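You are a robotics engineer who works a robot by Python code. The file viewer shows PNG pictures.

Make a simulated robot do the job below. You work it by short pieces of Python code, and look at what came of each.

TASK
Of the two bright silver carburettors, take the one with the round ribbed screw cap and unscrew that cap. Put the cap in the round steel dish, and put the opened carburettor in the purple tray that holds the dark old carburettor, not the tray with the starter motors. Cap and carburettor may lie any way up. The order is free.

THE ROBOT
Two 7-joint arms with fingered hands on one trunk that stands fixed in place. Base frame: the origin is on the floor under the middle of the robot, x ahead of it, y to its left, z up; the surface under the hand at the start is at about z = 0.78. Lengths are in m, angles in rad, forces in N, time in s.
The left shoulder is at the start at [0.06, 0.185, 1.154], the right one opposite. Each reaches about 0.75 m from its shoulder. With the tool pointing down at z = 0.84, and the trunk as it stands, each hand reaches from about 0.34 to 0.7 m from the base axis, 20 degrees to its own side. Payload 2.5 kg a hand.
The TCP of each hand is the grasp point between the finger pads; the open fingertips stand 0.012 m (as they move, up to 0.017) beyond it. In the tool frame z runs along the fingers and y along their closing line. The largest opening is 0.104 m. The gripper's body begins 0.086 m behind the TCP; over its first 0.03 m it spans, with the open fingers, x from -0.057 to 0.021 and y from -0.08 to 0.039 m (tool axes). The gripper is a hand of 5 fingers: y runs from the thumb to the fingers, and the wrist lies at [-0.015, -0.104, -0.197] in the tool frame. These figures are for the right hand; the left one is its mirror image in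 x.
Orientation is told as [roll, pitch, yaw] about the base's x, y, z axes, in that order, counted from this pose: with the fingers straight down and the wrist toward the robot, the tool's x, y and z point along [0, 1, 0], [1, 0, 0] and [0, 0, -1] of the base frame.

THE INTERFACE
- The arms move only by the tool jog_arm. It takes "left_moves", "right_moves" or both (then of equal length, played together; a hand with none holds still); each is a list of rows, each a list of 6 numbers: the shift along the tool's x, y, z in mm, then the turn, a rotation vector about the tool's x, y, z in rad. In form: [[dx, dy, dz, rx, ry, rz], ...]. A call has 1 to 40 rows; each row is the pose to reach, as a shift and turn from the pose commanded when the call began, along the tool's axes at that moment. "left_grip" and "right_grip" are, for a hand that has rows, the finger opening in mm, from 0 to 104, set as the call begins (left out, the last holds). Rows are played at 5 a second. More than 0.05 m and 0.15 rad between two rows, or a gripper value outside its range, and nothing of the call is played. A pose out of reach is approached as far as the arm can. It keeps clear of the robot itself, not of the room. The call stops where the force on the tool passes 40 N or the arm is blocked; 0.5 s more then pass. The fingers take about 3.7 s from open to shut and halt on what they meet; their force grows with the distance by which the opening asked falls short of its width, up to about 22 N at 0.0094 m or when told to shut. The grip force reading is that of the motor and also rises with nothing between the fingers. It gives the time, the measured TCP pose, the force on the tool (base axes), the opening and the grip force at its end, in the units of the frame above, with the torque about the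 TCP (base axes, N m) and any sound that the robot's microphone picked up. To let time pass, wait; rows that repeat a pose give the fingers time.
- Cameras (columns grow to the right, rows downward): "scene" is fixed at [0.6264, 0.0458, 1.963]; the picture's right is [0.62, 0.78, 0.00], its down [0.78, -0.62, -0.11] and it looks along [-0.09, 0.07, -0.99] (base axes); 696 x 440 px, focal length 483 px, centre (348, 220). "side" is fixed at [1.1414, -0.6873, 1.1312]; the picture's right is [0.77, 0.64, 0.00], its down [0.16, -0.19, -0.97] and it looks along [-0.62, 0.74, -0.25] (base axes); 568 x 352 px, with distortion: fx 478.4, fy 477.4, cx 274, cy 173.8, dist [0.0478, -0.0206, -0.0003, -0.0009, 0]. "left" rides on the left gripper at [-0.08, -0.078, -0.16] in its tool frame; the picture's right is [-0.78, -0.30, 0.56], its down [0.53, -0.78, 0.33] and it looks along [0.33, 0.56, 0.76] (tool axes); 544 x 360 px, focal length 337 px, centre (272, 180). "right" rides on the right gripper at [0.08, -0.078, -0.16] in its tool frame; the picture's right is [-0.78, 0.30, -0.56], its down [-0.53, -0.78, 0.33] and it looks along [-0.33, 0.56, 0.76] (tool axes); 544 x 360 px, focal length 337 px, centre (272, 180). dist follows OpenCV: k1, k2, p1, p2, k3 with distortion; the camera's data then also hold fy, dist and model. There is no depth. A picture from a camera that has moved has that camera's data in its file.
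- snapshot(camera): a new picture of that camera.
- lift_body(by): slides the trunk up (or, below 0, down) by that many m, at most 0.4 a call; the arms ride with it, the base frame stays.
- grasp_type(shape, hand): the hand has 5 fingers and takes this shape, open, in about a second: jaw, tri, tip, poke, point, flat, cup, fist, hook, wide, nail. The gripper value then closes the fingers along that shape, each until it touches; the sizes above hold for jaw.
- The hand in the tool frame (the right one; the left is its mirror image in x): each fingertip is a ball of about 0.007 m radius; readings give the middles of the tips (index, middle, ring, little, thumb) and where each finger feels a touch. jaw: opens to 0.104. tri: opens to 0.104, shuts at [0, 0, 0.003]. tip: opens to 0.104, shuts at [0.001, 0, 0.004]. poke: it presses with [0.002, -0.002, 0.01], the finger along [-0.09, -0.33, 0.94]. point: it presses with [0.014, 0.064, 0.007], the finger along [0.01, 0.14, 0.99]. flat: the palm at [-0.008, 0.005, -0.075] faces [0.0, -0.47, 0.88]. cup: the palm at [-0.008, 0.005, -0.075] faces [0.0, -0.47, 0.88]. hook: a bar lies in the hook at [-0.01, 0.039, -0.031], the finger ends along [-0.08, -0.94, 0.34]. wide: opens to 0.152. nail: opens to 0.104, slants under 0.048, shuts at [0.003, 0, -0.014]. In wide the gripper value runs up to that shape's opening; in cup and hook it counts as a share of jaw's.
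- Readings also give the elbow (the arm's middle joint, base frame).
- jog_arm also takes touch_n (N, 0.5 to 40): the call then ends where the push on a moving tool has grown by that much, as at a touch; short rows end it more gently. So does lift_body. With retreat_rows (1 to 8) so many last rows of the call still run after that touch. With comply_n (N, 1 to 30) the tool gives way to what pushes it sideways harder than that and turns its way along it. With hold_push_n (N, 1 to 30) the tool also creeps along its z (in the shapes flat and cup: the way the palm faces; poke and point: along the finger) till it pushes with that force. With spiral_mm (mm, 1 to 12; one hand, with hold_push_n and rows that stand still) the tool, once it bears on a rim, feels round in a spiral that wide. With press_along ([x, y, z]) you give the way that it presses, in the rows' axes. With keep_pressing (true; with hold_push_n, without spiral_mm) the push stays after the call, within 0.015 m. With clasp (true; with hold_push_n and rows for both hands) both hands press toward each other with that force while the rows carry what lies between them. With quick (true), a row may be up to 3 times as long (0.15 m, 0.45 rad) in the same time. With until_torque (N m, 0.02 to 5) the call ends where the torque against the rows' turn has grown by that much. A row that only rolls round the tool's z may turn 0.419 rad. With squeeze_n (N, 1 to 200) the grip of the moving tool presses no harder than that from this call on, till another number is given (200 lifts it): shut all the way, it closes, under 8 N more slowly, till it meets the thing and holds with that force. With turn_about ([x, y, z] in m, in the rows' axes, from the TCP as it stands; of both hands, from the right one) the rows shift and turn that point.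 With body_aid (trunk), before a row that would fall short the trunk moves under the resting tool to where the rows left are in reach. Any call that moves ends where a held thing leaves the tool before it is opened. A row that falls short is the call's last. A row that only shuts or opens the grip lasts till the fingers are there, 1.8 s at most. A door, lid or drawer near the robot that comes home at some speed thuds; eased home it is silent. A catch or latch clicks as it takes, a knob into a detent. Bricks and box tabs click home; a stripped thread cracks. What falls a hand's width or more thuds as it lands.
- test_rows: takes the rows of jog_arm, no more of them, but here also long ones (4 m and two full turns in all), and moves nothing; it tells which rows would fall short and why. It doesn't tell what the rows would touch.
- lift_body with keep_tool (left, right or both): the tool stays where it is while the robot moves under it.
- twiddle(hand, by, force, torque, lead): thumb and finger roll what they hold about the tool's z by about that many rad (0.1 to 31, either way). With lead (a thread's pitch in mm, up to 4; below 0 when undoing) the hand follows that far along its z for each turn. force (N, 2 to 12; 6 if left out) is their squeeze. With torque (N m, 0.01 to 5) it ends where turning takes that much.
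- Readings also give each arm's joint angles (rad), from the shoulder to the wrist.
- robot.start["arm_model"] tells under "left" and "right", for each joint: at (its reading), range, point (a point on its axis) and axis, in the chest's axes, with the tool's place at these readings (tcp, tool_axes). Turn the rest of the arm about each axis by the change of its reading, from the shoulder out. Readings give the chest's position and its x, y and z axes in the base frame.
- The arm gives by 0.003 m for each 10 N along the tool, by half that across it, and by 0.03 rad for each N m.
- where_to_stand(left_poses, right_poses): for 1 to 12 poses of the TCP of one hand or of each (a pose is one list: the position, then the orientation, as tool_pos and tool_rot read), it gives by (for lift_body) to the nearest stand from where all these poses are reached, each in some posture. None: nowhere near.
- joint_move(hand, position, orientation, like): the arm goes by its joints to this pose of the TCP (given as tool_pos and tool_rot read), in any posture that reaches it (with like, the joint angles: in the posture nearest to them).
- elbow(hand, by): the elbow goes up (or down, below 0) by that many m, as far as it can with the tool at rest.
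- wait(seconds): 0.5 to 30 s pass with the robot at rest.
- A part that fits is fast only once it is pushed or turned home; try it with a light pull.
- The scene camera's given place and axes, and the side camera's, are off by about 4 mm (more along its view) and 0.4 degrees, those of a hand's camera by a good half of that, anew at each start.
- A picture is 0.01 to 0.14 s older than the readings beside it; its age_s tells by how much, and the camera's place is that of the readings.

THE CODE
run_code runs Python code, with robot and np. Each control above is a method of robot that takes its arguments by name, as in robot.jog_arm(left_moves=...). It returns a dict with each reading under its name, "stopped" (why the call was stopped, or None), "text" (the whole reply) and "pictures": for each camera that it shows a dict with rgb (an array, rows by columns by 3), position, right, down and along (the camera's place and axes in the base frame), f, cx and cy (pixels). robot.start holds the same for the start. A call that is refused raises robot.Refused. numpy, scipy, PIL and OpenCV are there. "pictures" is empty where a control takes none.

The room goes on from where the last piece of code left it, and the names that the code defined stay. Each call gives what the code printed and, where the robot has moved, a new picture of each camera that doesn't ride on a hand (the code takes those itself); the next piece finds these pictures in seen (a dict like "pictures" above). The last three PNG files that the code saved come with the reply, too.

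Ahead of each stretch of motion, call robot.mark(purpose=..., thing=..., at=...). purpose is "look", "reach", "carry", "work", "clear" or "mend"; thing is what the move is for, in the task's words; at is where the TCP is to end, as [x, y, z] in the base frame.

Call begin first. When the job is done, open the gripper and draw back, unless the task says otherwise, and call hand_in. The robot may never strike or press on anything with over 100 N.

Request:
begin()

```text
The code runs in /workdir/runs/start0.
t: 0.0
left_tool_pos: [0.3912, 0.3726, 1.1173]
left_tool_rot: [0.0, 0.003, 0.0]
left_ft_force: [0.1, 1.0, 0.1]
left_ft_torque: [0.0, 0.02, -0.01]
left_width: 0.1036
left_finger_force: 0.1
left_shape: jaw
left_fingertips: [[-0.0061, 0.0584, 0.0031], [0.0115, 0.059, 0.0044], [0.0276, 0.0606, 0.0], [0.0426, 0.0579, -0.0193], [0.0004, -0.0592, 0.0024]]
left_joint angles: [0.902, 1.417, -0.159, 1.89, 1.459, -1.71, 0.342]
left_elbow: [0.1054, 0.4503, 1.1427]
right_tool_pos: [0.5439, 0.0097, 1.0131]
right_tool_rot: [-0.001, 0.002, 0.001]
right_ft_force: [0.4, 0.1, 0.4]
right_ft_torque: [0.0, -0.02, 0.01]
right_width: 0.1034
right_finger_force: 0.0
right_shape: jaw
right_fingertips: [[0.0069, 0.0576, 0.0031], [-0.0115, 0.0583, 0.0046], [-0.0274, 0.0584, 0.0004], [-0.0431, 0.057, -0.0189], [0.0004, -0.0594, 0.0027]]
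right_joint angles: [1.574, 0.255, -1.36, 1.45, -2.19, 1.52, -1.997]
right_elbow: [0.3281, -0.2355, 1.1593]
trunk travel left (down, up): [-0.709, 0.141]
chest position: [0.0052, 0.0023, 1.1539]
chest axes: [[1.0, 0.0004, -0.0037], [-0.0004, 1.0, -0.0019], [0.0037, 0.0019, 1.0]]
at 0 s; pictures: scene, side
```

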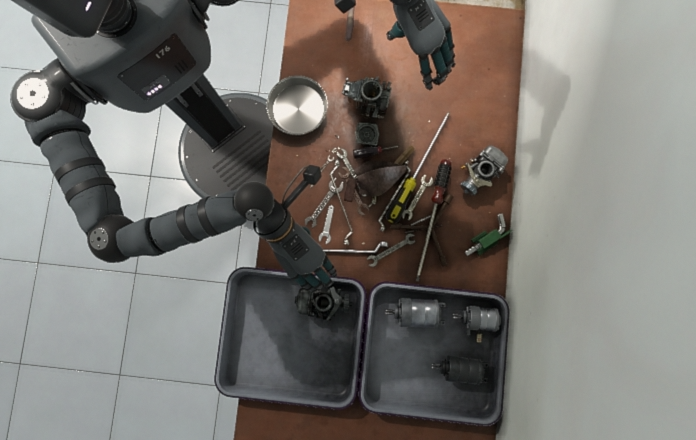

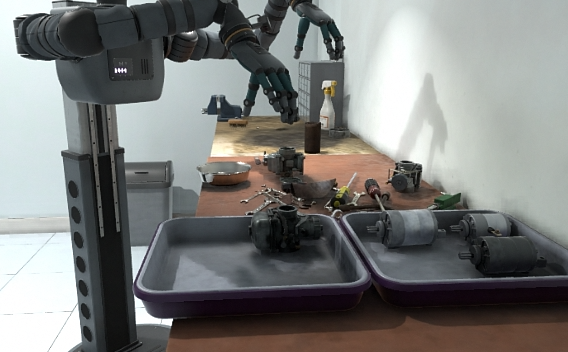

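```python
from PIL import Image
import cv2
print(robot.start.keys())
print(robot.start['arm_model'])
P={}
for c in ['scene','side','left','right']:
    r=robot.snapshot(camera=c)
    P[c]=r['pictures'][c]
    print(c,{k:v for k,v in P[c].items() if k!='rgb'})
def save(img,name,box=None,s=3):
    if box: img=img[box[1]:box[3],box[0]:box[2]]
    Image.fromarray(cv2.resize(img,None,fx=s,fy=s,interpolation=cv2.INTER_CUBIC)).save(name)
save(P['scene']['rgb'],'a.png',(250,50,530,330),4)
save(P['left']['rgb'],'b.png',None,2)
save(P['right']['rgb'],'c.png',None,2)
```

```text
dict_keys(['stopped', 'text', 't', 'left_tool_pos', 'left_tool_rot', 'left_ft_force', 'left_ft_torque', 'left_width', 'left_finger_force', 'left_shape', 'left_fingertips', 'left_joint angles', 'left_elbow', 'right_tool_pos', 'right_tool_rot', 'right_ft_force', 'right_ft_torque', 'right_width', 'right_finger_force', 'right_shape', 'right_fingertips', 'right_joint angles', 'right_elbow', 'trunk travel left (down, up)', 'chest position', 'chest axes', 'pictures', 'arm_model'])
{'left': {'at': [0.90303, 1.41721, -0.15882, 1.88967, 1.45822, -1.71095, 0.34174], 'range': [[-1.15192, 2.96706], [-0.40143, 2.56563], [-2.56563, 2.56563], [0.03491, 2.51327], [-2.86234, 2.86234], [-2.00713, 2.00713], [-3.00197, 3.00197]], 'point': [[0.0558, 0.1226, 0.0004], [0.0558, 0.1828, 0.0005], [0.0655, 0.2628, -0.007], [0.1029, 0.4491, -0.0108], [0.1634, 0.4405, 0.0469], [0.2774, 0.3826, 0.164], [0.3107, 0.3827, 0.1203]], 'axis': [[0.0, -1.0, -0.0019], [0.6164, -0.0015, 0.7874], [-0.1205, -0.9884, 0.0924], [0.6709, -0.1497, -0.7262], [-0.657, 0.3341, -0.6758], [-0.2663, -0.9415, -0.2065], [-0.6067, -0.0028, 0.7949]], 'slides': [False, False, False, False, False, False, False], 'tcp': [0.383, 0.3683, -0.0326], 'tool_axes': [[-0.0001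, 1.0, 0.0034], [1.0, 0.0001, 0.0061], [0.0061, 0.0034, -1.0]]}, 'right': {'at': [1.57341, 0.25412, -1.35909, 1.45107, -2.19039, 1.51983, -1.99701], 'range': [[-1.15192, 2.96706], [-0.40143, 2.56563], [-2.56563, 2.56563], [0.03491, 2.51327], [-2.86234, 2.86234], [-2.00713, 2.00713], [-3.00197, 3.00197]], 'point': [[0.0558, -0.127, -0.0001], [0.0558, -0.1872, -0.0002], [0.1342, -0.2076, 0.0003], [0.322, -0.2362, 0.0056], [0.3699, -0.1692, 0.0226], [0.432, -0.0116, 0.0595], [0.4653, -0.0115, 0.0157]], 'axis': [[0.0, -1.0, -0.0019], [0.0063, 0.0019, -1.0], [0.9679, -0.2514, 0.0057], [-0.059, -0.2053, 0.9769], [0.3583, 0.9091, 0.2127], [-0.7243, 0.4144, -0.5511], [0.6066, 0.003, -0.795]], 'slides': [False, False, False, False, False, False, False], 'tcp': [0.5376, 0.0041, -0.1371], 'tool_axes': [[-0.001, 1.0, 0.0029], [1.0, 0.001, 0.006], [0.006, 0.0029, -1.0]]}}
scene {'position': array([0.6264, 0.0458, 1.963 ]), 'right': array([0.6244, 0.7811, 0.    ]), 'down': array([ 0.7763, -0.6205, -0.1113]), 'along': array([-0.087 ,  0.0695, -0.9938]), 'f': 483.1, 'cx': 348.0, 'cy': 220.0, 'age_s': 0.09}
side {'position': array([ 1.1414, -0.6873,  1.1312]), 'right': array([0.7666, 0.6421, 0.    ]), 'down': array([ 0.1596, -0.1906, -0.9686]), 'along': array([-0.622 ,  0.7425, -0.2486]), 'f': 478.4, 'cx': 274.0, 'cy': 173.8, 'fy': 477.4, 'dist': array([ 0.0478, -0.0206, -0.0003, -0.0009,  0.    ]), 'model': 'radial', 'age_s': 0.086}
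left {'position': array([0.3128, 0.2921, 1.2765]), 'right': array([-0.298 , -0.776 , -0.5559]), 'down': array([-0.7767,  0.5357, -0.3313]), 'along': array([ 0.5548,  0.3331, -0.7624]), 'f': 336.6, 'cx': 272.0, 'cy': 180.0, 'age_s': 0.048}
right {'position': array([0.4666, 0.09  , 1.1727]), 'right': array([ 0.2984, -0.7753,  0.5566]), 'down': array([-0.7764, -0.5364, -0.3308]), 'along': array([ 0.5551, -0.3334, -0.762 ]), 'f': 336.6, 'cx': 272.0, 'cy': 180.0, 'age_s': 0.045}
at 0 s; pictures: a.png, b.png, c.png
```

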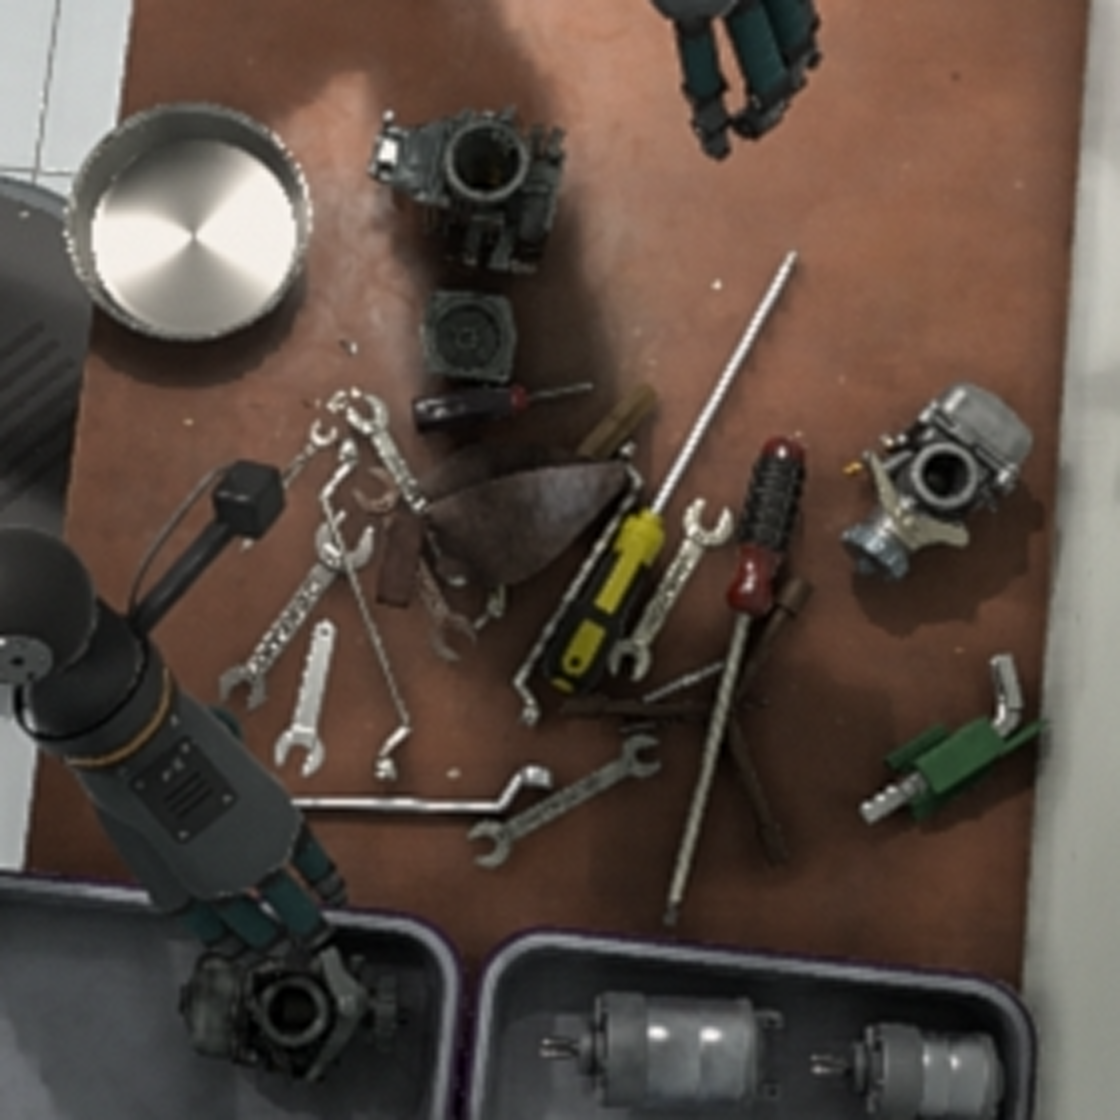

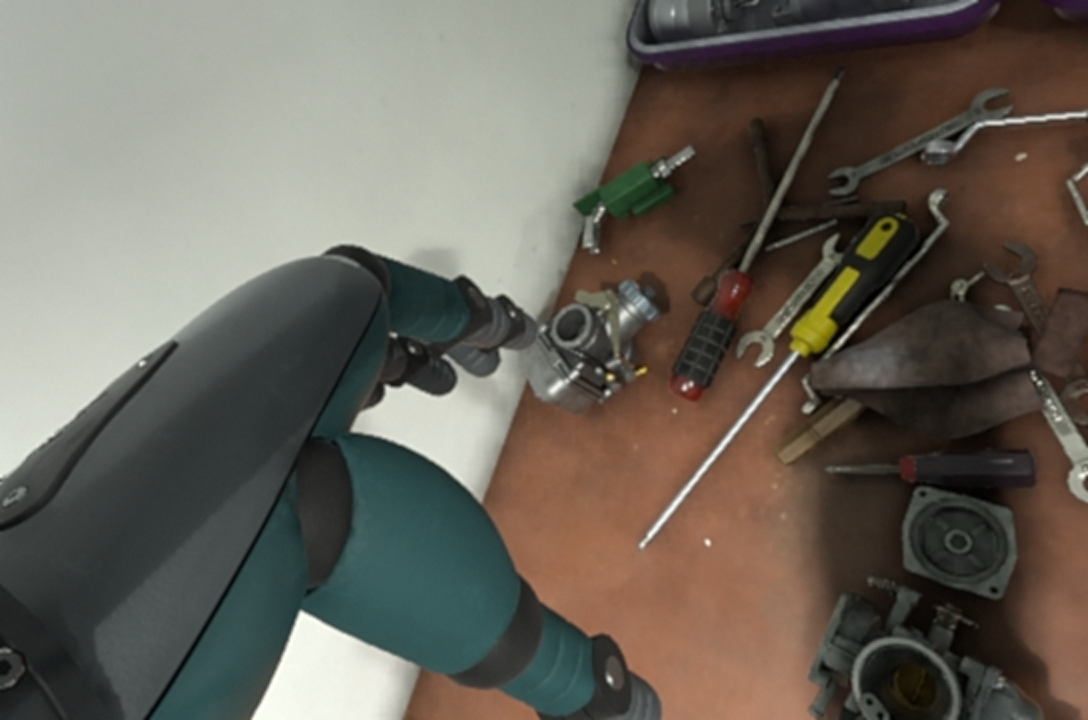

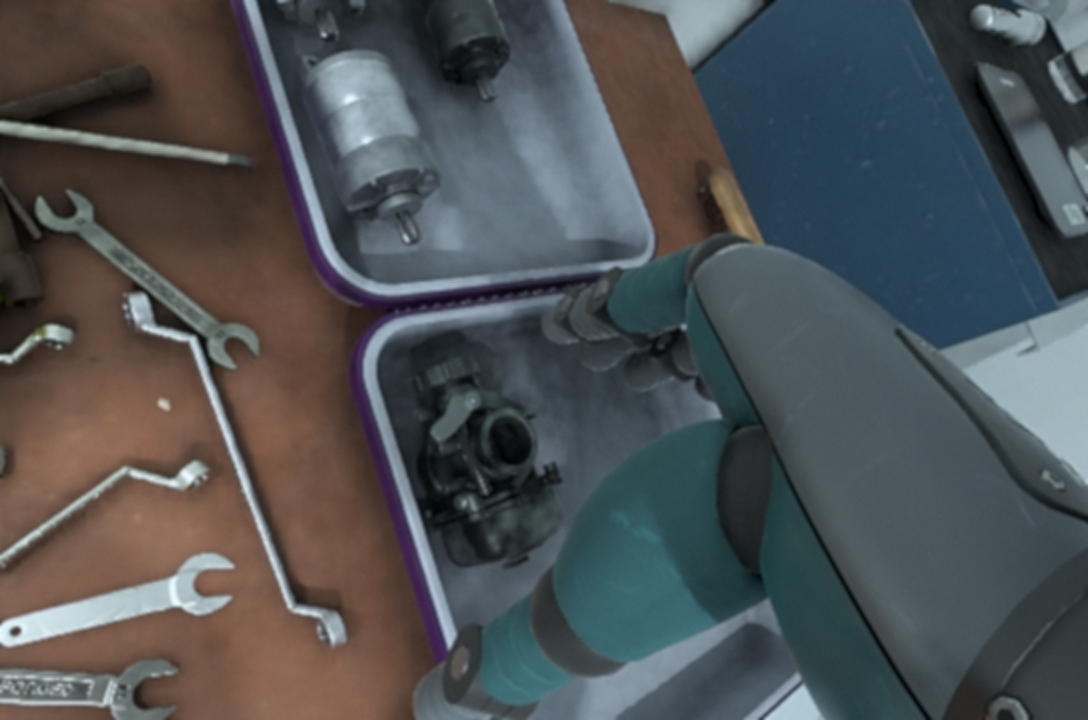

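```python
def ray(p,u,v):
    fx=p['f']; fy=p.get('fy',fx)
    if 'dist' in p and p['dist'] is not None:
        K=np.array([[fx,0,p['cx']],[0,fy,p['cy']],[0,0,1]])
        x,y=cv2.undistortPoints(np.array([[[u,v]]],float),K,np.array(p['dist']))[0,0]
    else:
        x=(u-p['cx'])/fx;y=(v-p['cy'])/fy
    d=np.array(p['along'])+x*np.array(p['right'])+y*np.array(p['down'])
    return np.array(p['position']),d/np.linalg.norm(d)
def onz(p,u,v,z):
    o,d=ray(p,u,v); return o+d*(z-o[2])/d[2]
def proj(p,X):
    X=np.array(X,float)-p['position']; z=X@p['along']; x=X@p['right']/z; y=X@p['down']/z
    if 'dist' in p and p['dist'] is not None:
        k1,k2,p1,p2,k3=p['dist']; r2=x*x+y*y; f=1+k1*r2+k2*r2*r2+k3*r2**3
        x,y=x*f+2*p1*x*y+p2*(r2+2*x*x), y*f+p1*(r2+2*y*y)+2*p2*x*y
    return np.array([p['cx']+p['f']*x,p['cy']+p.get('fy',p['f'])*y])
def tri(*obs):
    A=np.zeros((3,3));b=np.zeros(3);R=[]
    for p,u,v in obs:
        o,d=ray(p,u,v);M=np.eye(3)-np.outer(d,d);A+=M;b+=M@o;R.append((o,M))
    X=np.linalg.solve(A,b)
    return X.round(4),[round(float(np.linalg.norm(M@(X-o))),4) for o,M in R]
def crop(p,box,s,name,grid=10):
    img=p['rgb'][box[1]:box[3],box[0]:box[2]]
    im=cv2.resize(img,None,fx=s,fy=s,interpolation=cv2.INTER_CUBIC).copy()
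    for u in range((box[0]//grid+1)*grid,box[2],grid):
        x=int((u-box[0]+0.5)*s); cv2.line(im,(x,0),(x,8),(255,255,0),1); cv2.putText(im,str(u),(x-14,22),0,0.45,(255,255,0),1)
    for v in range((box[1]//grid+1)*grid,box[3],grid):
        y=int((v-box[1]+0.5)*s); cv2.line(im,(0,y),(8,y),(255,255,0),1); cv2.putText(im,str(v),(10,y+4),0,0.45,(255,255,0),1)
    Image.fromarray(im).save(name); return im
crop(P['scene'],(445,130,525,210),12,'a.png')
crop(P['left'],(250,125,345,220),10,'b.png')
crop(P['side'],(365,140,455,215),12,'c.png')
print(tri((P['scene'],485.5,168.3),(P['left'],286,162),(P['side'],405,162)))
```

```text
(array([0.633 , 0.4446, 0.8563]), [0.0051, 0.0034, 0.0025])
at 0 s; pictures: a.png, b.png, c.png
```

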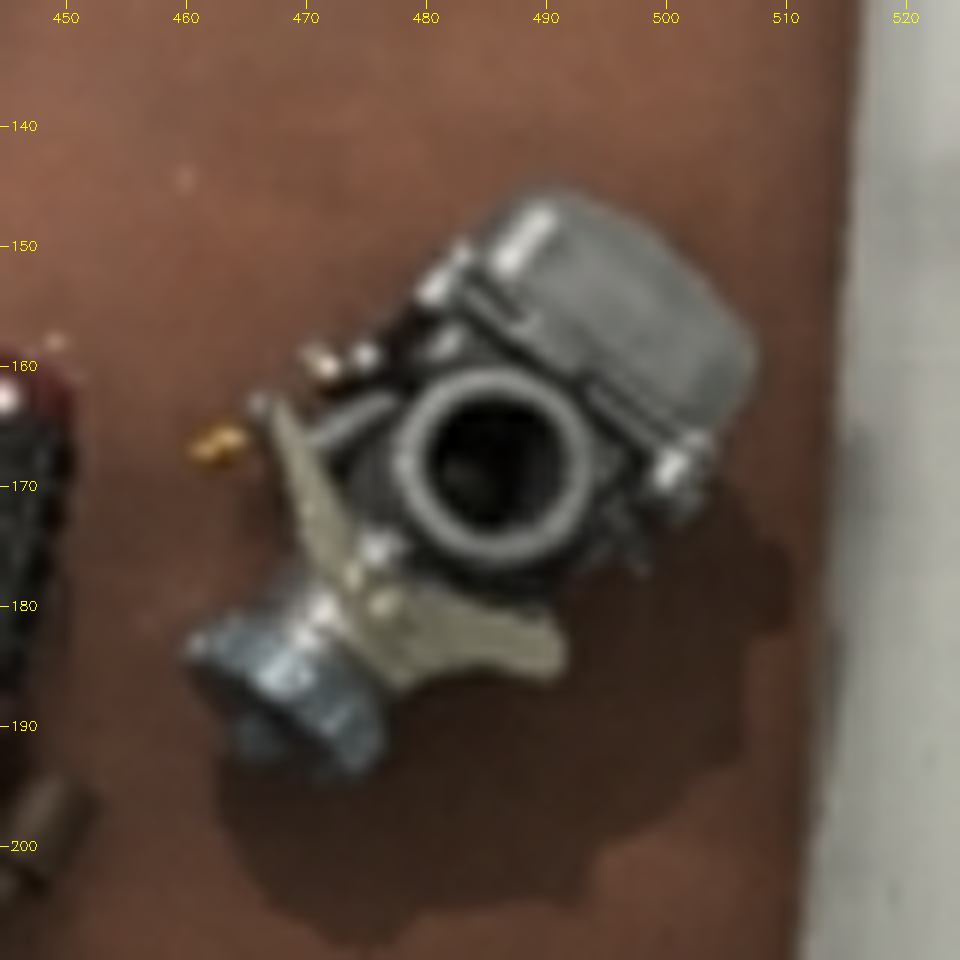

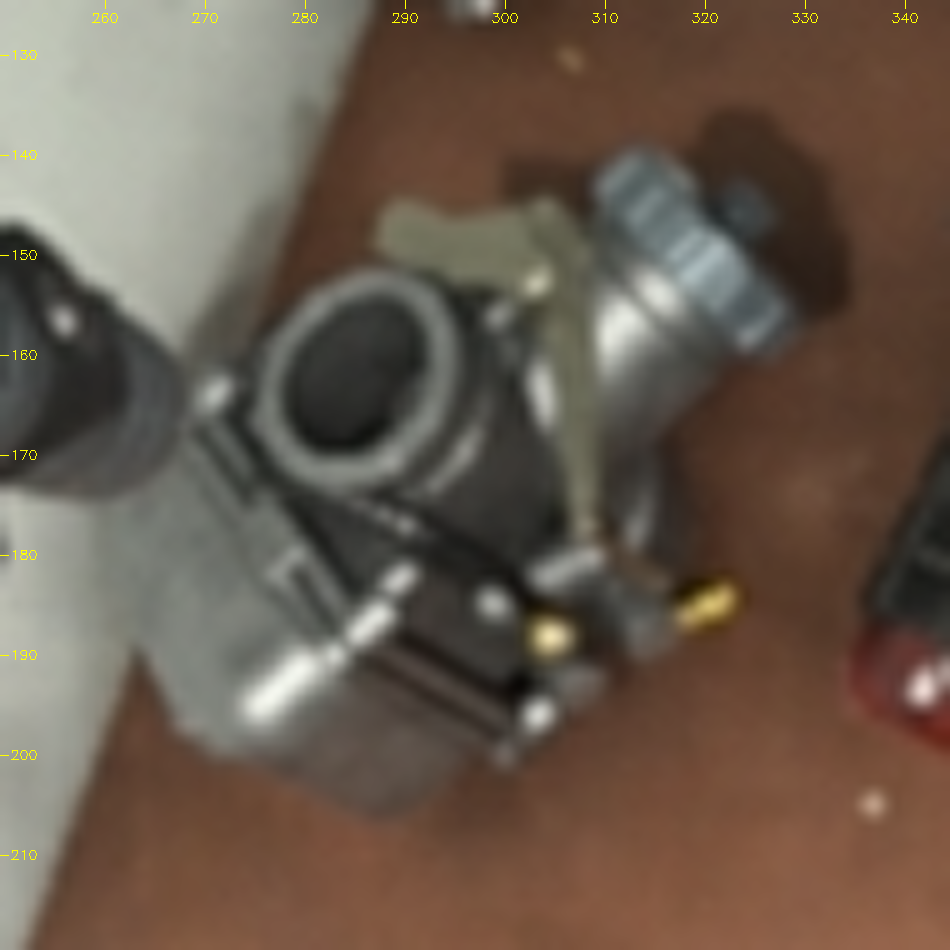

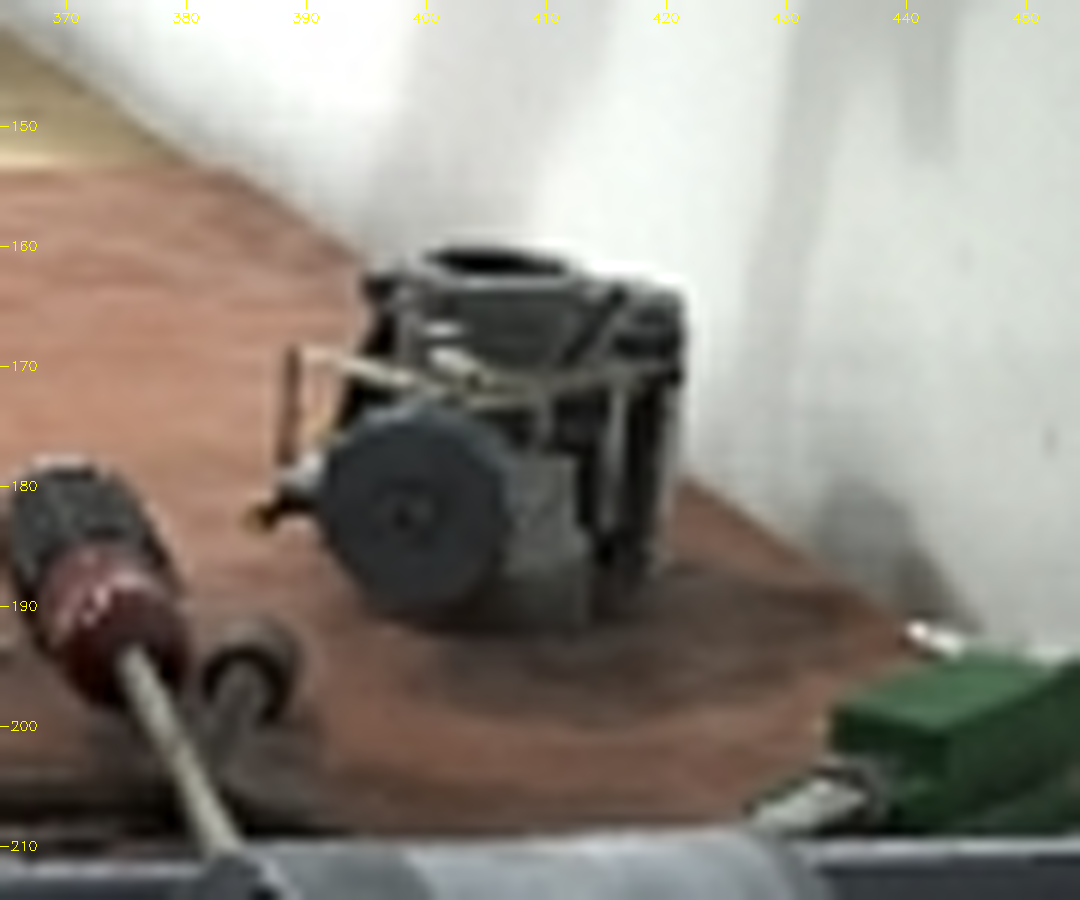

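```python
S,L,D,Rr=P['scene'],P['left'],P['side'],P['right']
print('bore top',tri((S,485.6,168),(L,285.7,162.3),(D,406,161.5)), tri((S,485.6,168),(L,285.7,162.3)))
print('nipple',tri((S,466.5,191),(L,323.5,145.5),(D,398.3,182.3)))
print('brass tip',tri((S,461,167),(L,322.5,184),(D,385.7,182.7)))
print('white crumb',tri((S,428.6,120.6),(L,353.5,271)))
print('crumb2',tri((S,449.2,158),(L,336.7,204.8)))
print('crumb3',tri((S,362.8,242.8),(L,510,78),(Rr,81.5,202)))
print('sd tip',tri((S,448,113),(L,320.5,273.5)))
for n,(u,v),z in [('dish',(298,108.5),0.78),('dishrim',(297,105),0.82),('tray tl',(232,268),0.83),('tray tr',(367,282),0.83),('tray br',(358,407),0.83),('tray bl',(213,398),0.83),('dark',(320,303),0.83),('wall1',(516,130),0.78),('wall2',(506,290),0.78),('edge1',(281,70),0.78),('edge2',(257,265),0.78),('other',(370,90),0.85)]:
    print(n,onz(S,u,v,z).round(3))
crop(S,(205,255,385,420),6,'a.png')
crop(S,(335,65,405,160),10,'b.png')
crop(Rr,(195,160,300,295),8,'c.png')
```

```text
bore top (array([0.6334, 0.4456, 0.8568]), [0.0043, 0.0039, 0.0009]) (array([0.6346, 0.4466, 0.8546]), [0.004, 0.004])
nipple (array([0.6462, 0.3862, 0.8172]), [0.0063, 0.0041, 0.0031])
brass tip (array([0.5942, 0.4208, 0.7996]), [0.0046, 0.0034, 0.0018])
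white crumb (array([0.4519, 0.4428, 0.7755]), [0.0033, 0.0033])
crumb2 (array([0.5586, 0.42  , 0.7796]), [0.0036, 0.0036])
crumb3 (array([0.5872, 0.1171, 0.78  ]), [0.0052, 0.0033, 0.002])
sd tip (array([0.469 , 0.4905, 0.7845]), [0.0033, 0.0033])
dish [0.222 0.207 0.78 ]
dishrim [0.227 0.205 0.82 ]
tray tl [ 0.446 -0.157  0.83 ]
tray tr [0.668 0.069 0.83 ]
tray br [ 0.874 -0.123  0.83 ]
tray bl [ 0.653 -0.367  0.83 ]
dark [ 0.638 -0.046  0.83 ]
wall1 [0.609 0.601 0.78 ]
wall2 [0.895 0.321 0.78 ]
edge1 [0.115 0.236 0.78 ]
edge2 [ 0.471 -0.114  0.78 ]
other [0.318 0.36  0.85 ]
at 0 s; pictures: a.png, b.png, c.png
```

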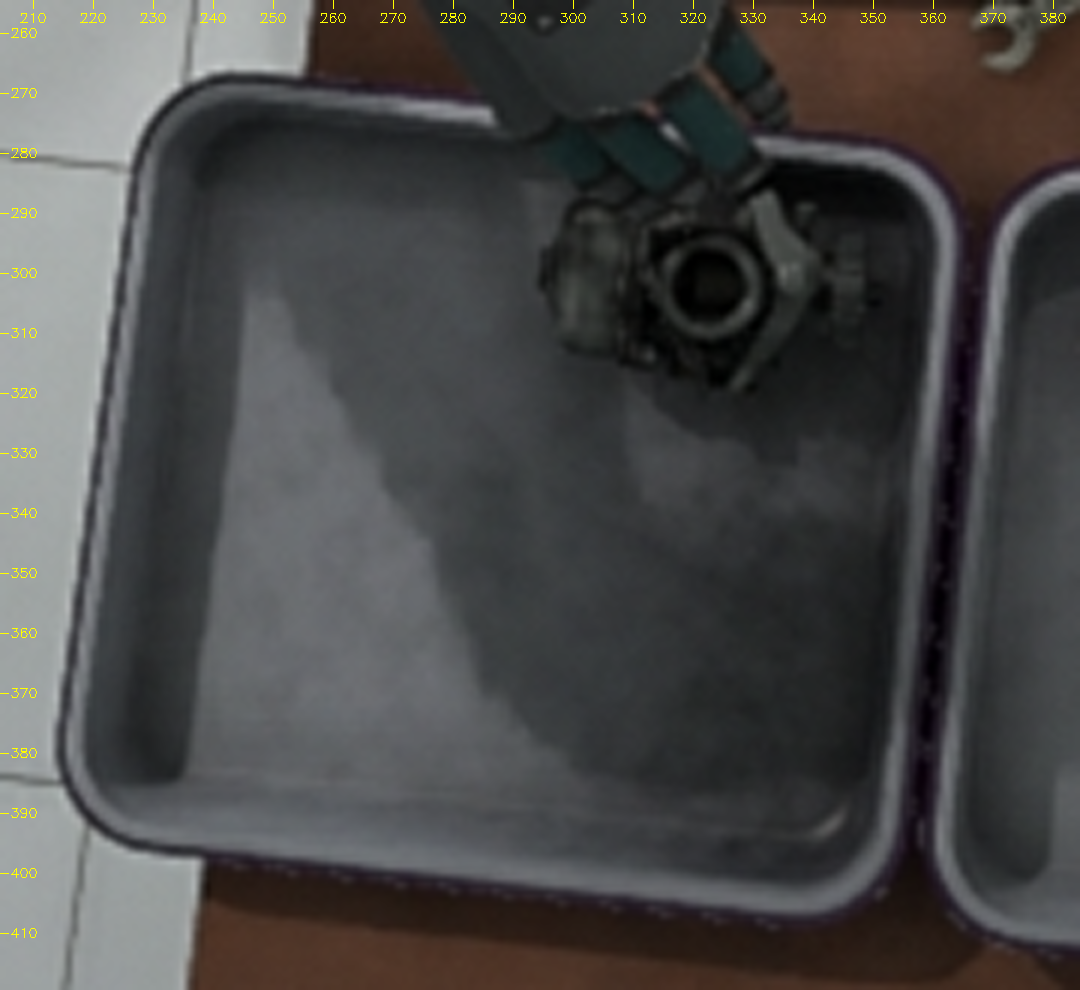

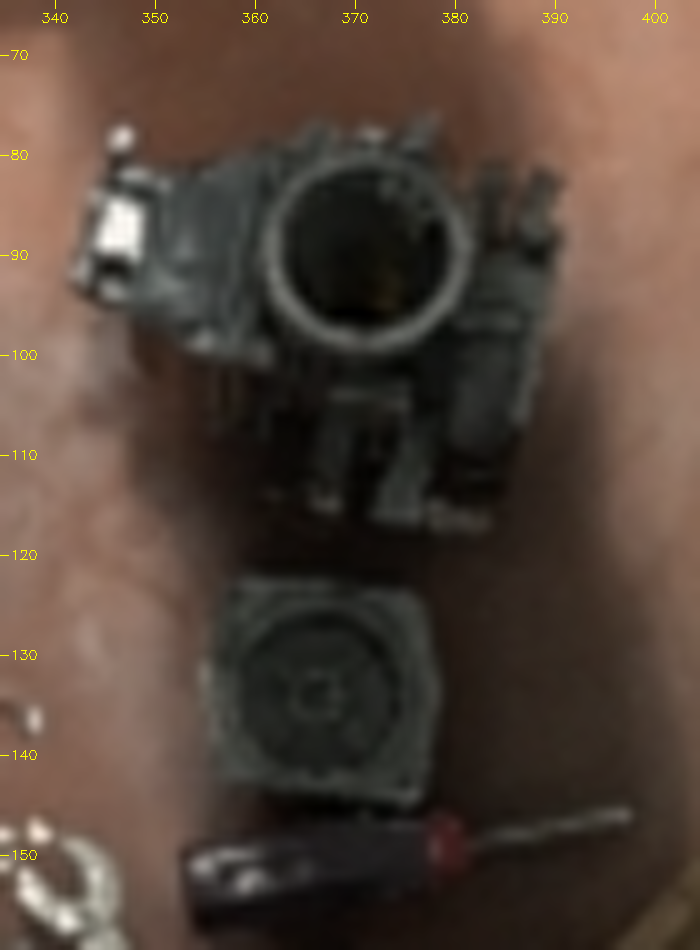

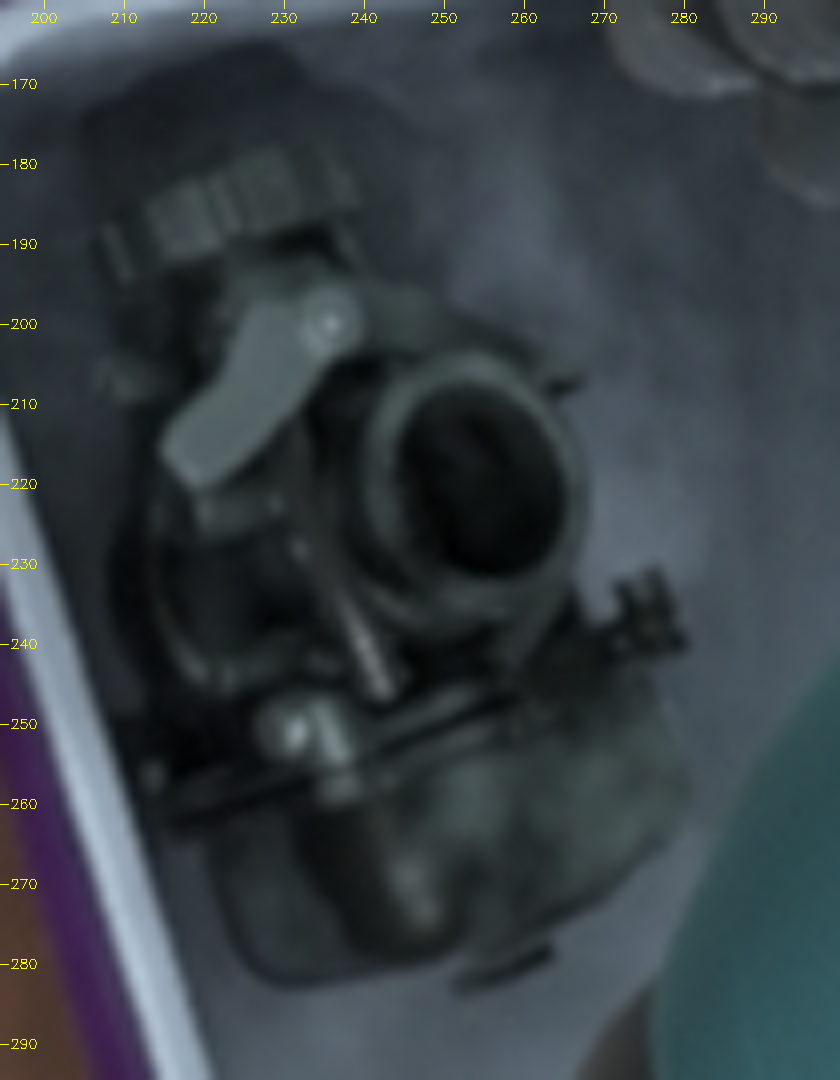

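```python
from scipy.spatial.transform import Rotation as Rot
from scipy.optimize import least_squares
def blob(p,u,v,r=3):
    g=p['rgb'].astype(float)[:,:,1:].mean(2)
    u0,v0=int(round(u)),int(round(v))
    w=g[v0-r:v0+r+1,u0-r:u0+r+1]; w=w-np.median(w); w=np.clip(w-0.3*w.max(),0,None)
    yy,xx=np.mgrid[v0-r:v0+r+1,u0-r:u0+r+1]
    return round((w*xx).sum()/w.sum(),2),round((w*yy).sum()/w.sum(),2)
for n,p,u,v in [('S',S,428.6,120.6),('L',L,353.5,271),('S',S,449.2,158),('L',L,336.7,204.8),('S',S,362.8,242.8),('L',L,510,78),('R',Rr,81.5,202)]:
    print(n,blob(p,u,v,2 if n=='S' else 4))
crop(S,(330,100,520,300),6,'a.png')
crop(L,(270,0,544,300),4,'b.png',20)
crop(D,(180,130,480,260),4,'c.png',20)
```

```text
S (np.float64(428.77), np.float64(120.74))
L (np.float64(353.36), np.float64(270.75))
S (np.float64(449.13), np.float64(158.0))
L (np.float64(336.83), np.float64(204.96))
S (np.float64(362.86), np.float64(242.85))
L (np.float64(510.06), np.float64(77.91))
R (np.float64(81.43), np.float64(201.8))
at 0 s; pictures: a.png, b.png, c.png
```

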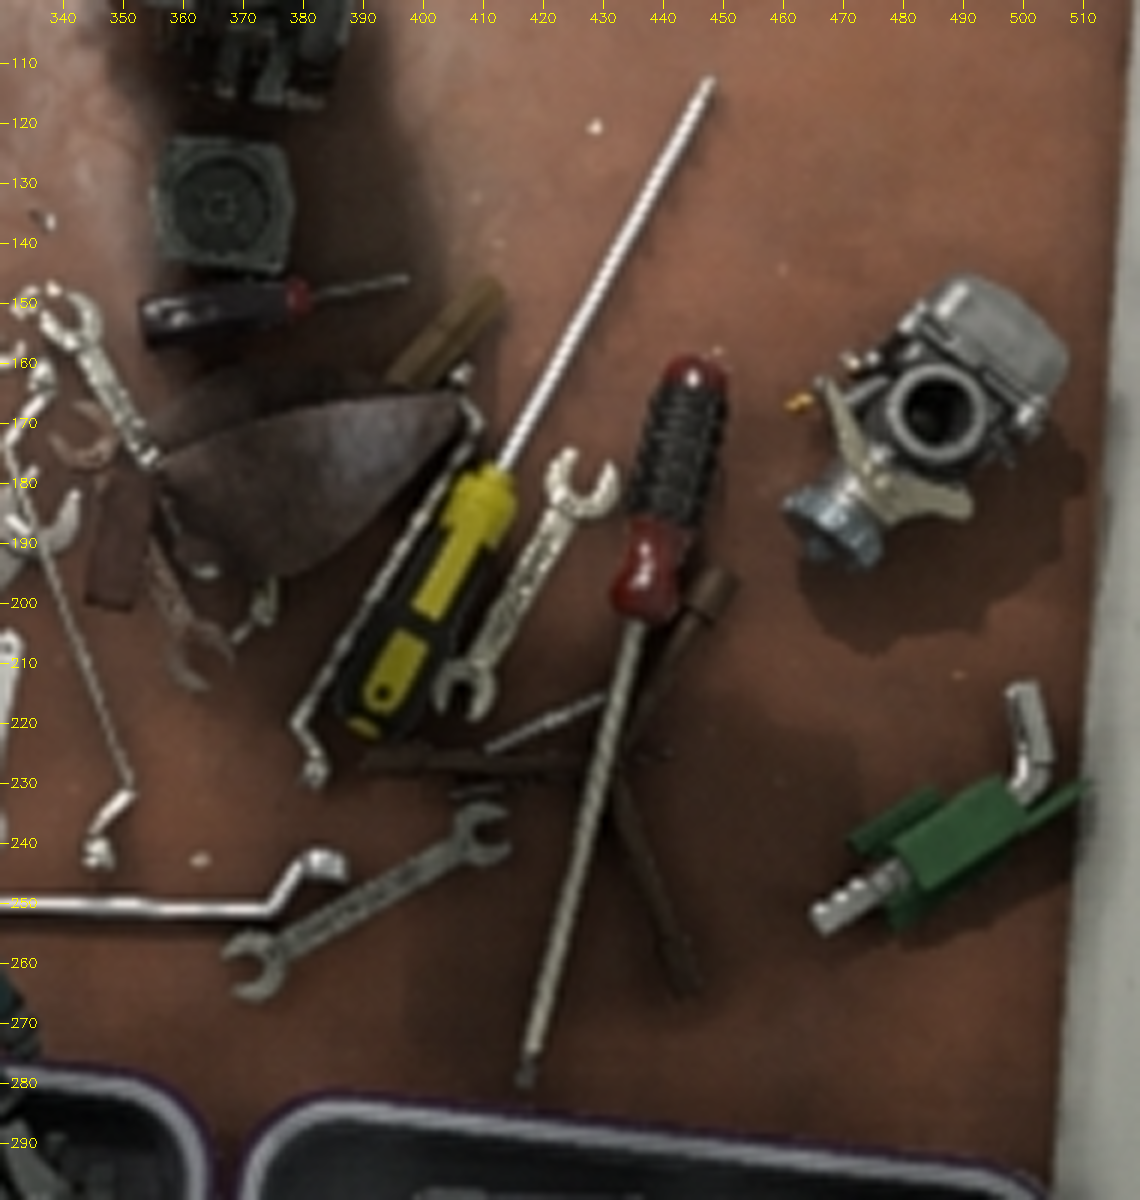

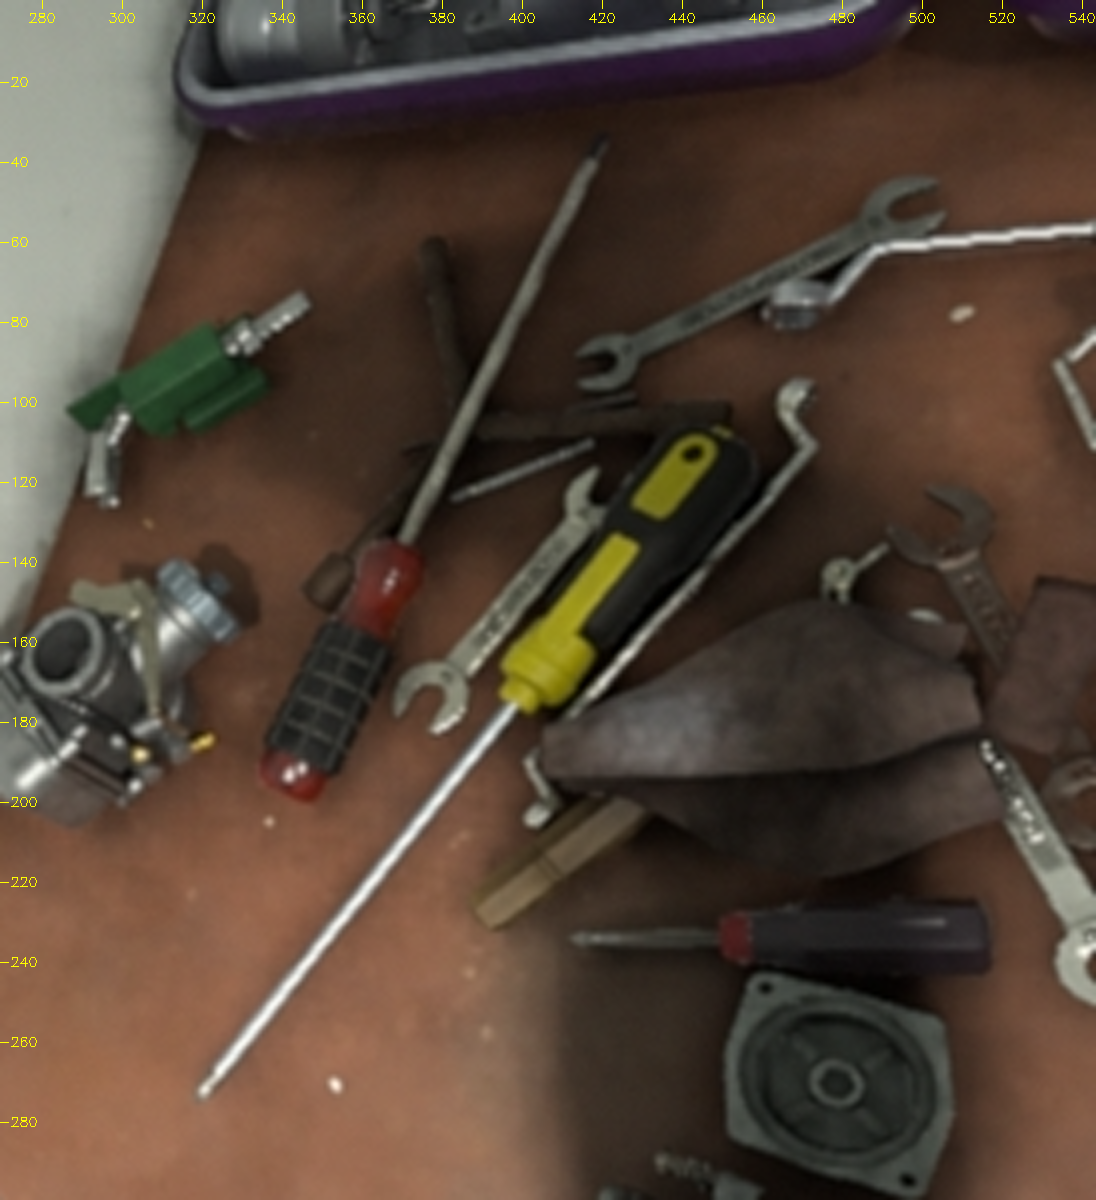

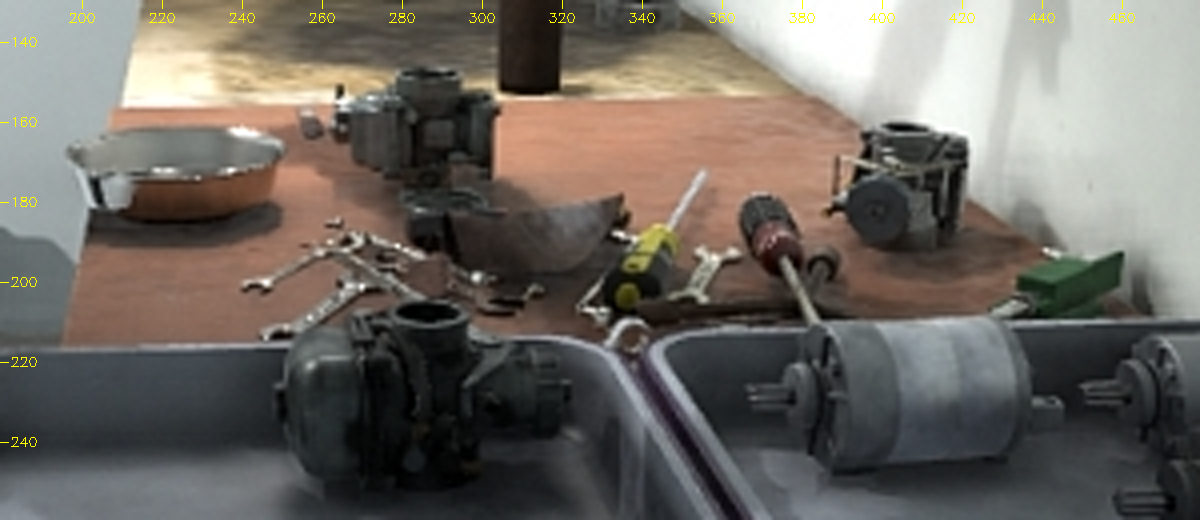

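```python
def corr(p,x):
    # x: rot(3) and shift(3) in camera axes
    M=np.array([p['right'],p['down'],p['along']]).T
    U,_,Vt=np.linalg.svd(M); M=U@Vt
    M2=M@Rot.from_rotvec(x[:3]).as_matrix()
    q=dict(p); q['position']=np.array(p['position'])+M@x[3:6]; q['right'],q['down'],q['along']=M2.T
    q['cx']=p['cx']-0.5;q['cy']=p['cy']-0.5
    return q
PIC={'S0':('scene',S),'L0':('left',L),'D0':('side',D),'R0':('right',Rr)}
OBS={
 'c1':[('S0',428.77,120.74),('L0',353.36,270.75)],
 'c2':[('S0',449.13,158.0),('L0',336.83,204.96)],
 'c3':[('S0',362.86,242.85),('L0',510.06,77.91),('R0',81.43,201.8)],
 'bore':[('S0',485.6,168),('L0',285.6,162.5),('D0',405.8,161.5)],
 'brass':[('S0',461,167),('L0',322.5,184),('D0',385.7,182.7)],
 'sd':[('S0',448,112.7),('L0',319.8,274),('D0',355.5,172.3)],
 'hole':[('S0',393.3,215),('L0',442.7,112.8)],
 'ybutt':[('S0',389.7,220.8),('L0',450.3,107.5),('D0',336.3,203.3)],
 'sd2':[('S0',416.8,280.5),('L0',420.8,33.5),('R0',125.5,80.5)],
 'lid':[('S0',366.2,134),('L0',478.3,270.2)],
 'dark':[('S0',322.5,302),('R0',254.5,220.3),('D0',287.3,207.8)],
 'oth':[('S0',371.1,89.5),('L0',453.5,343),('D0',287,148.2)],
 'sd3':[('S0',397.5,145.7),('L0',412,234.3)],
 'shaft':[('S0',385,311.5),('R0',205.5,119.5),('D0',366.5,228.5)],
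}
CAMS=['scene','side','left','right']
def BA(OBS,zpri={'c1':0.781,'c2':0.781,'c3':0.781}):
    names=list(OBS)
    X0=np.array([tri(*[(PIC[k][1],u,v) for k,u,v in OBS[n]])[0] for n in names])
    def res(x):
        c={n:x[6*i:6*i+6] for i,n in enumerate(CAMS)}
        X=x[24:].reshape(-1,3); r=[]
        cp={k:corr(p,c[n]) for k,(n,p) in PIC.items()}
        for n,Xi in zip(names,X):
            for k,u,v in OBS[n]: r+=list((proj(cp[k],Xi)-[u,v])/(0.25 if n[0]=='c' else 0.5))
            if n in zpri: r.append((Xi[2]-zpri[n])/0.005)
        for n in CAMS:
            s=1 if n in('scene','side') else 0.55
            r+=list(c[n][:3]/(0.005*s))+list(c[n][3:]/(np.array([0.003,0.003,0.005])*s))
        return np.array(r)
    o=least_squares(res,np.r_[np.zeros(24),X0.ravel()],x_scale=0.001,loss='soft_l1')
    return {n:o.x[6*i:6*i+6] for i,n in enumerate(CAMS)},dict(zip(names,o.x[24:].reshape(-1,3))),o
C,XP,o=BA(OBS)
np.set_printoptions(precision=4,suppress=True,linewidth=160)
print(C);print(XP);print(o.fun.round(1))
Sc,Lc,Dc,Rc=[corr(P[n],C[n]) for n in['scene','left','side','right']]
def ortho(p,z,c,half,name,res=0.0002):
    n=int(2*half/res)
    xs=c[0]-half+res*np.arange(n); ys=c[1]+half-res*np.arange(n)
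    XX,YY=np.meshgrid(xs,ys); G=np.stack([XX,YY,np.full_like(XX,z)],-1).reshape(-1,3)
    uv=proj(p,G)
    im=cv2.remap(p['rgb'],uv[0].reshape(n,n).astype('f4'),uv[1].reshape(n,n).astype('f4'),cv2.INTER_CUBIC).copy()
    st=0.01 if half<0.11 else 0.05
    for x in np.arange(np.ceil(xs[0]/st)*st,xs[-1],st):
        i=int((x-xs[0])/res); cv2.putText(im,'%.2f'%x,(i-16,14),0,0.42,(255,255,0),1)
        for y in np.arange(np.ceil(ys[-1]/st)*st,ys[0],st):
            j=int((ys[0]-y)/res); cv2.circle(im,(i,j),1,(0,255,255),-1); cv2.putText(im,'%.2f'%y,(0,j+4),0,0.42,(255,255,0),1)
    Image.fromarray(im).save(name)
ortho(Sc,0.848,(0.635,0.445),0.08,'a.png')
ortho(Sc,0.817,(0.635,0.445),0.08,'b.png')
ortho(Sc,0.80,(0.52,0.15),0.5,'c.png',0.001)
```

```text
{'scene': array([ 0.0004, -0.0055,  0.0041, -0.0025,  0.0004, -0.0007]), 'side': array([ 0.0005, -0.0013, -0.0011,  0.0006, -0.0006,  0.0003]), 'left': array([ 0.0009, -0.0005, -0.0004, -0.0006, -0.0003,  0.0001]), 'right': array([-0.0006, -0.0005, -0.0008, -0.0005,  0.0003,  0.0007])}
{'c1': array([0.4506, 0.4381, 0.7801]), 'c2': array([0.5562, 0.4157, 0.7818]), 'c3': array([0.5856, 0.1144, 0.7806]), 'bore': array([0.6321, 0.4423, 0.857 ]), 'brass': array([0.5935, 0.4174, 0.8001]), 'sd': array([0.4659, 0.4845, 0.7937]), 'hole': array([0.5804, 0.2121, 0.8085]), 'ybutt': array([0.5865, 0.198 , 0.7975]), 'sd2': array([0.7375, 0.1568, 0.7952]), 'lid': array([0.3802, 0.2925, 0.7885]), 'dark': array([ 0.6348, -0.0455,  0.8584]), 'oth': array([0.3192, 0.3509, 0.8661]), 'sd3': array([0.4546, 0.3367, 0.7908]), 'shaft': array([0.7433, 0.0523, 0.8172])}
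[-0.  -0.1  0.  -0.  -0.2  0.2 -0.1  0.2 -0.   0.2 -0.4  0.  -0.2 -0.  -0.   0.  -0.1 -0.1  0.1 -0.7 -0.2 -1.   0.6  0.1  0.7 -0.2  0.3 -0.4 -0.1 -0.3 -0.8
  0.1 -0.3  0.5  0.2 -0.1  0.  -0.1  0.   0.4  0.6  1.   0.6  1.3 -0.7 -0.5  0.4 -0.4 -0.3 -0.3  0.2  0.5 -0.1  0.2 -0.  -0.2 -0.  -0.1 -0.4 -0.5  0.1 -1.3
  0.5 -0.4  0.1 -0.3 -0.1  3.3 -0.4  0.6 -0.1  0.  -0.9  0.4  0.3  0.6  0.   0.1 -1.1  0.8 -0.8  0.1 -0.1  0.1 -0.3 -0.2  0.2 -0.2  0.1  0.3 -0.2 -0.2 -0.3
 -0.2  0.  -0.2 -0.2 -0.3 -0.3  0.2  0.3]
at 0 s; pictures: a.png, b.png, c.png
```

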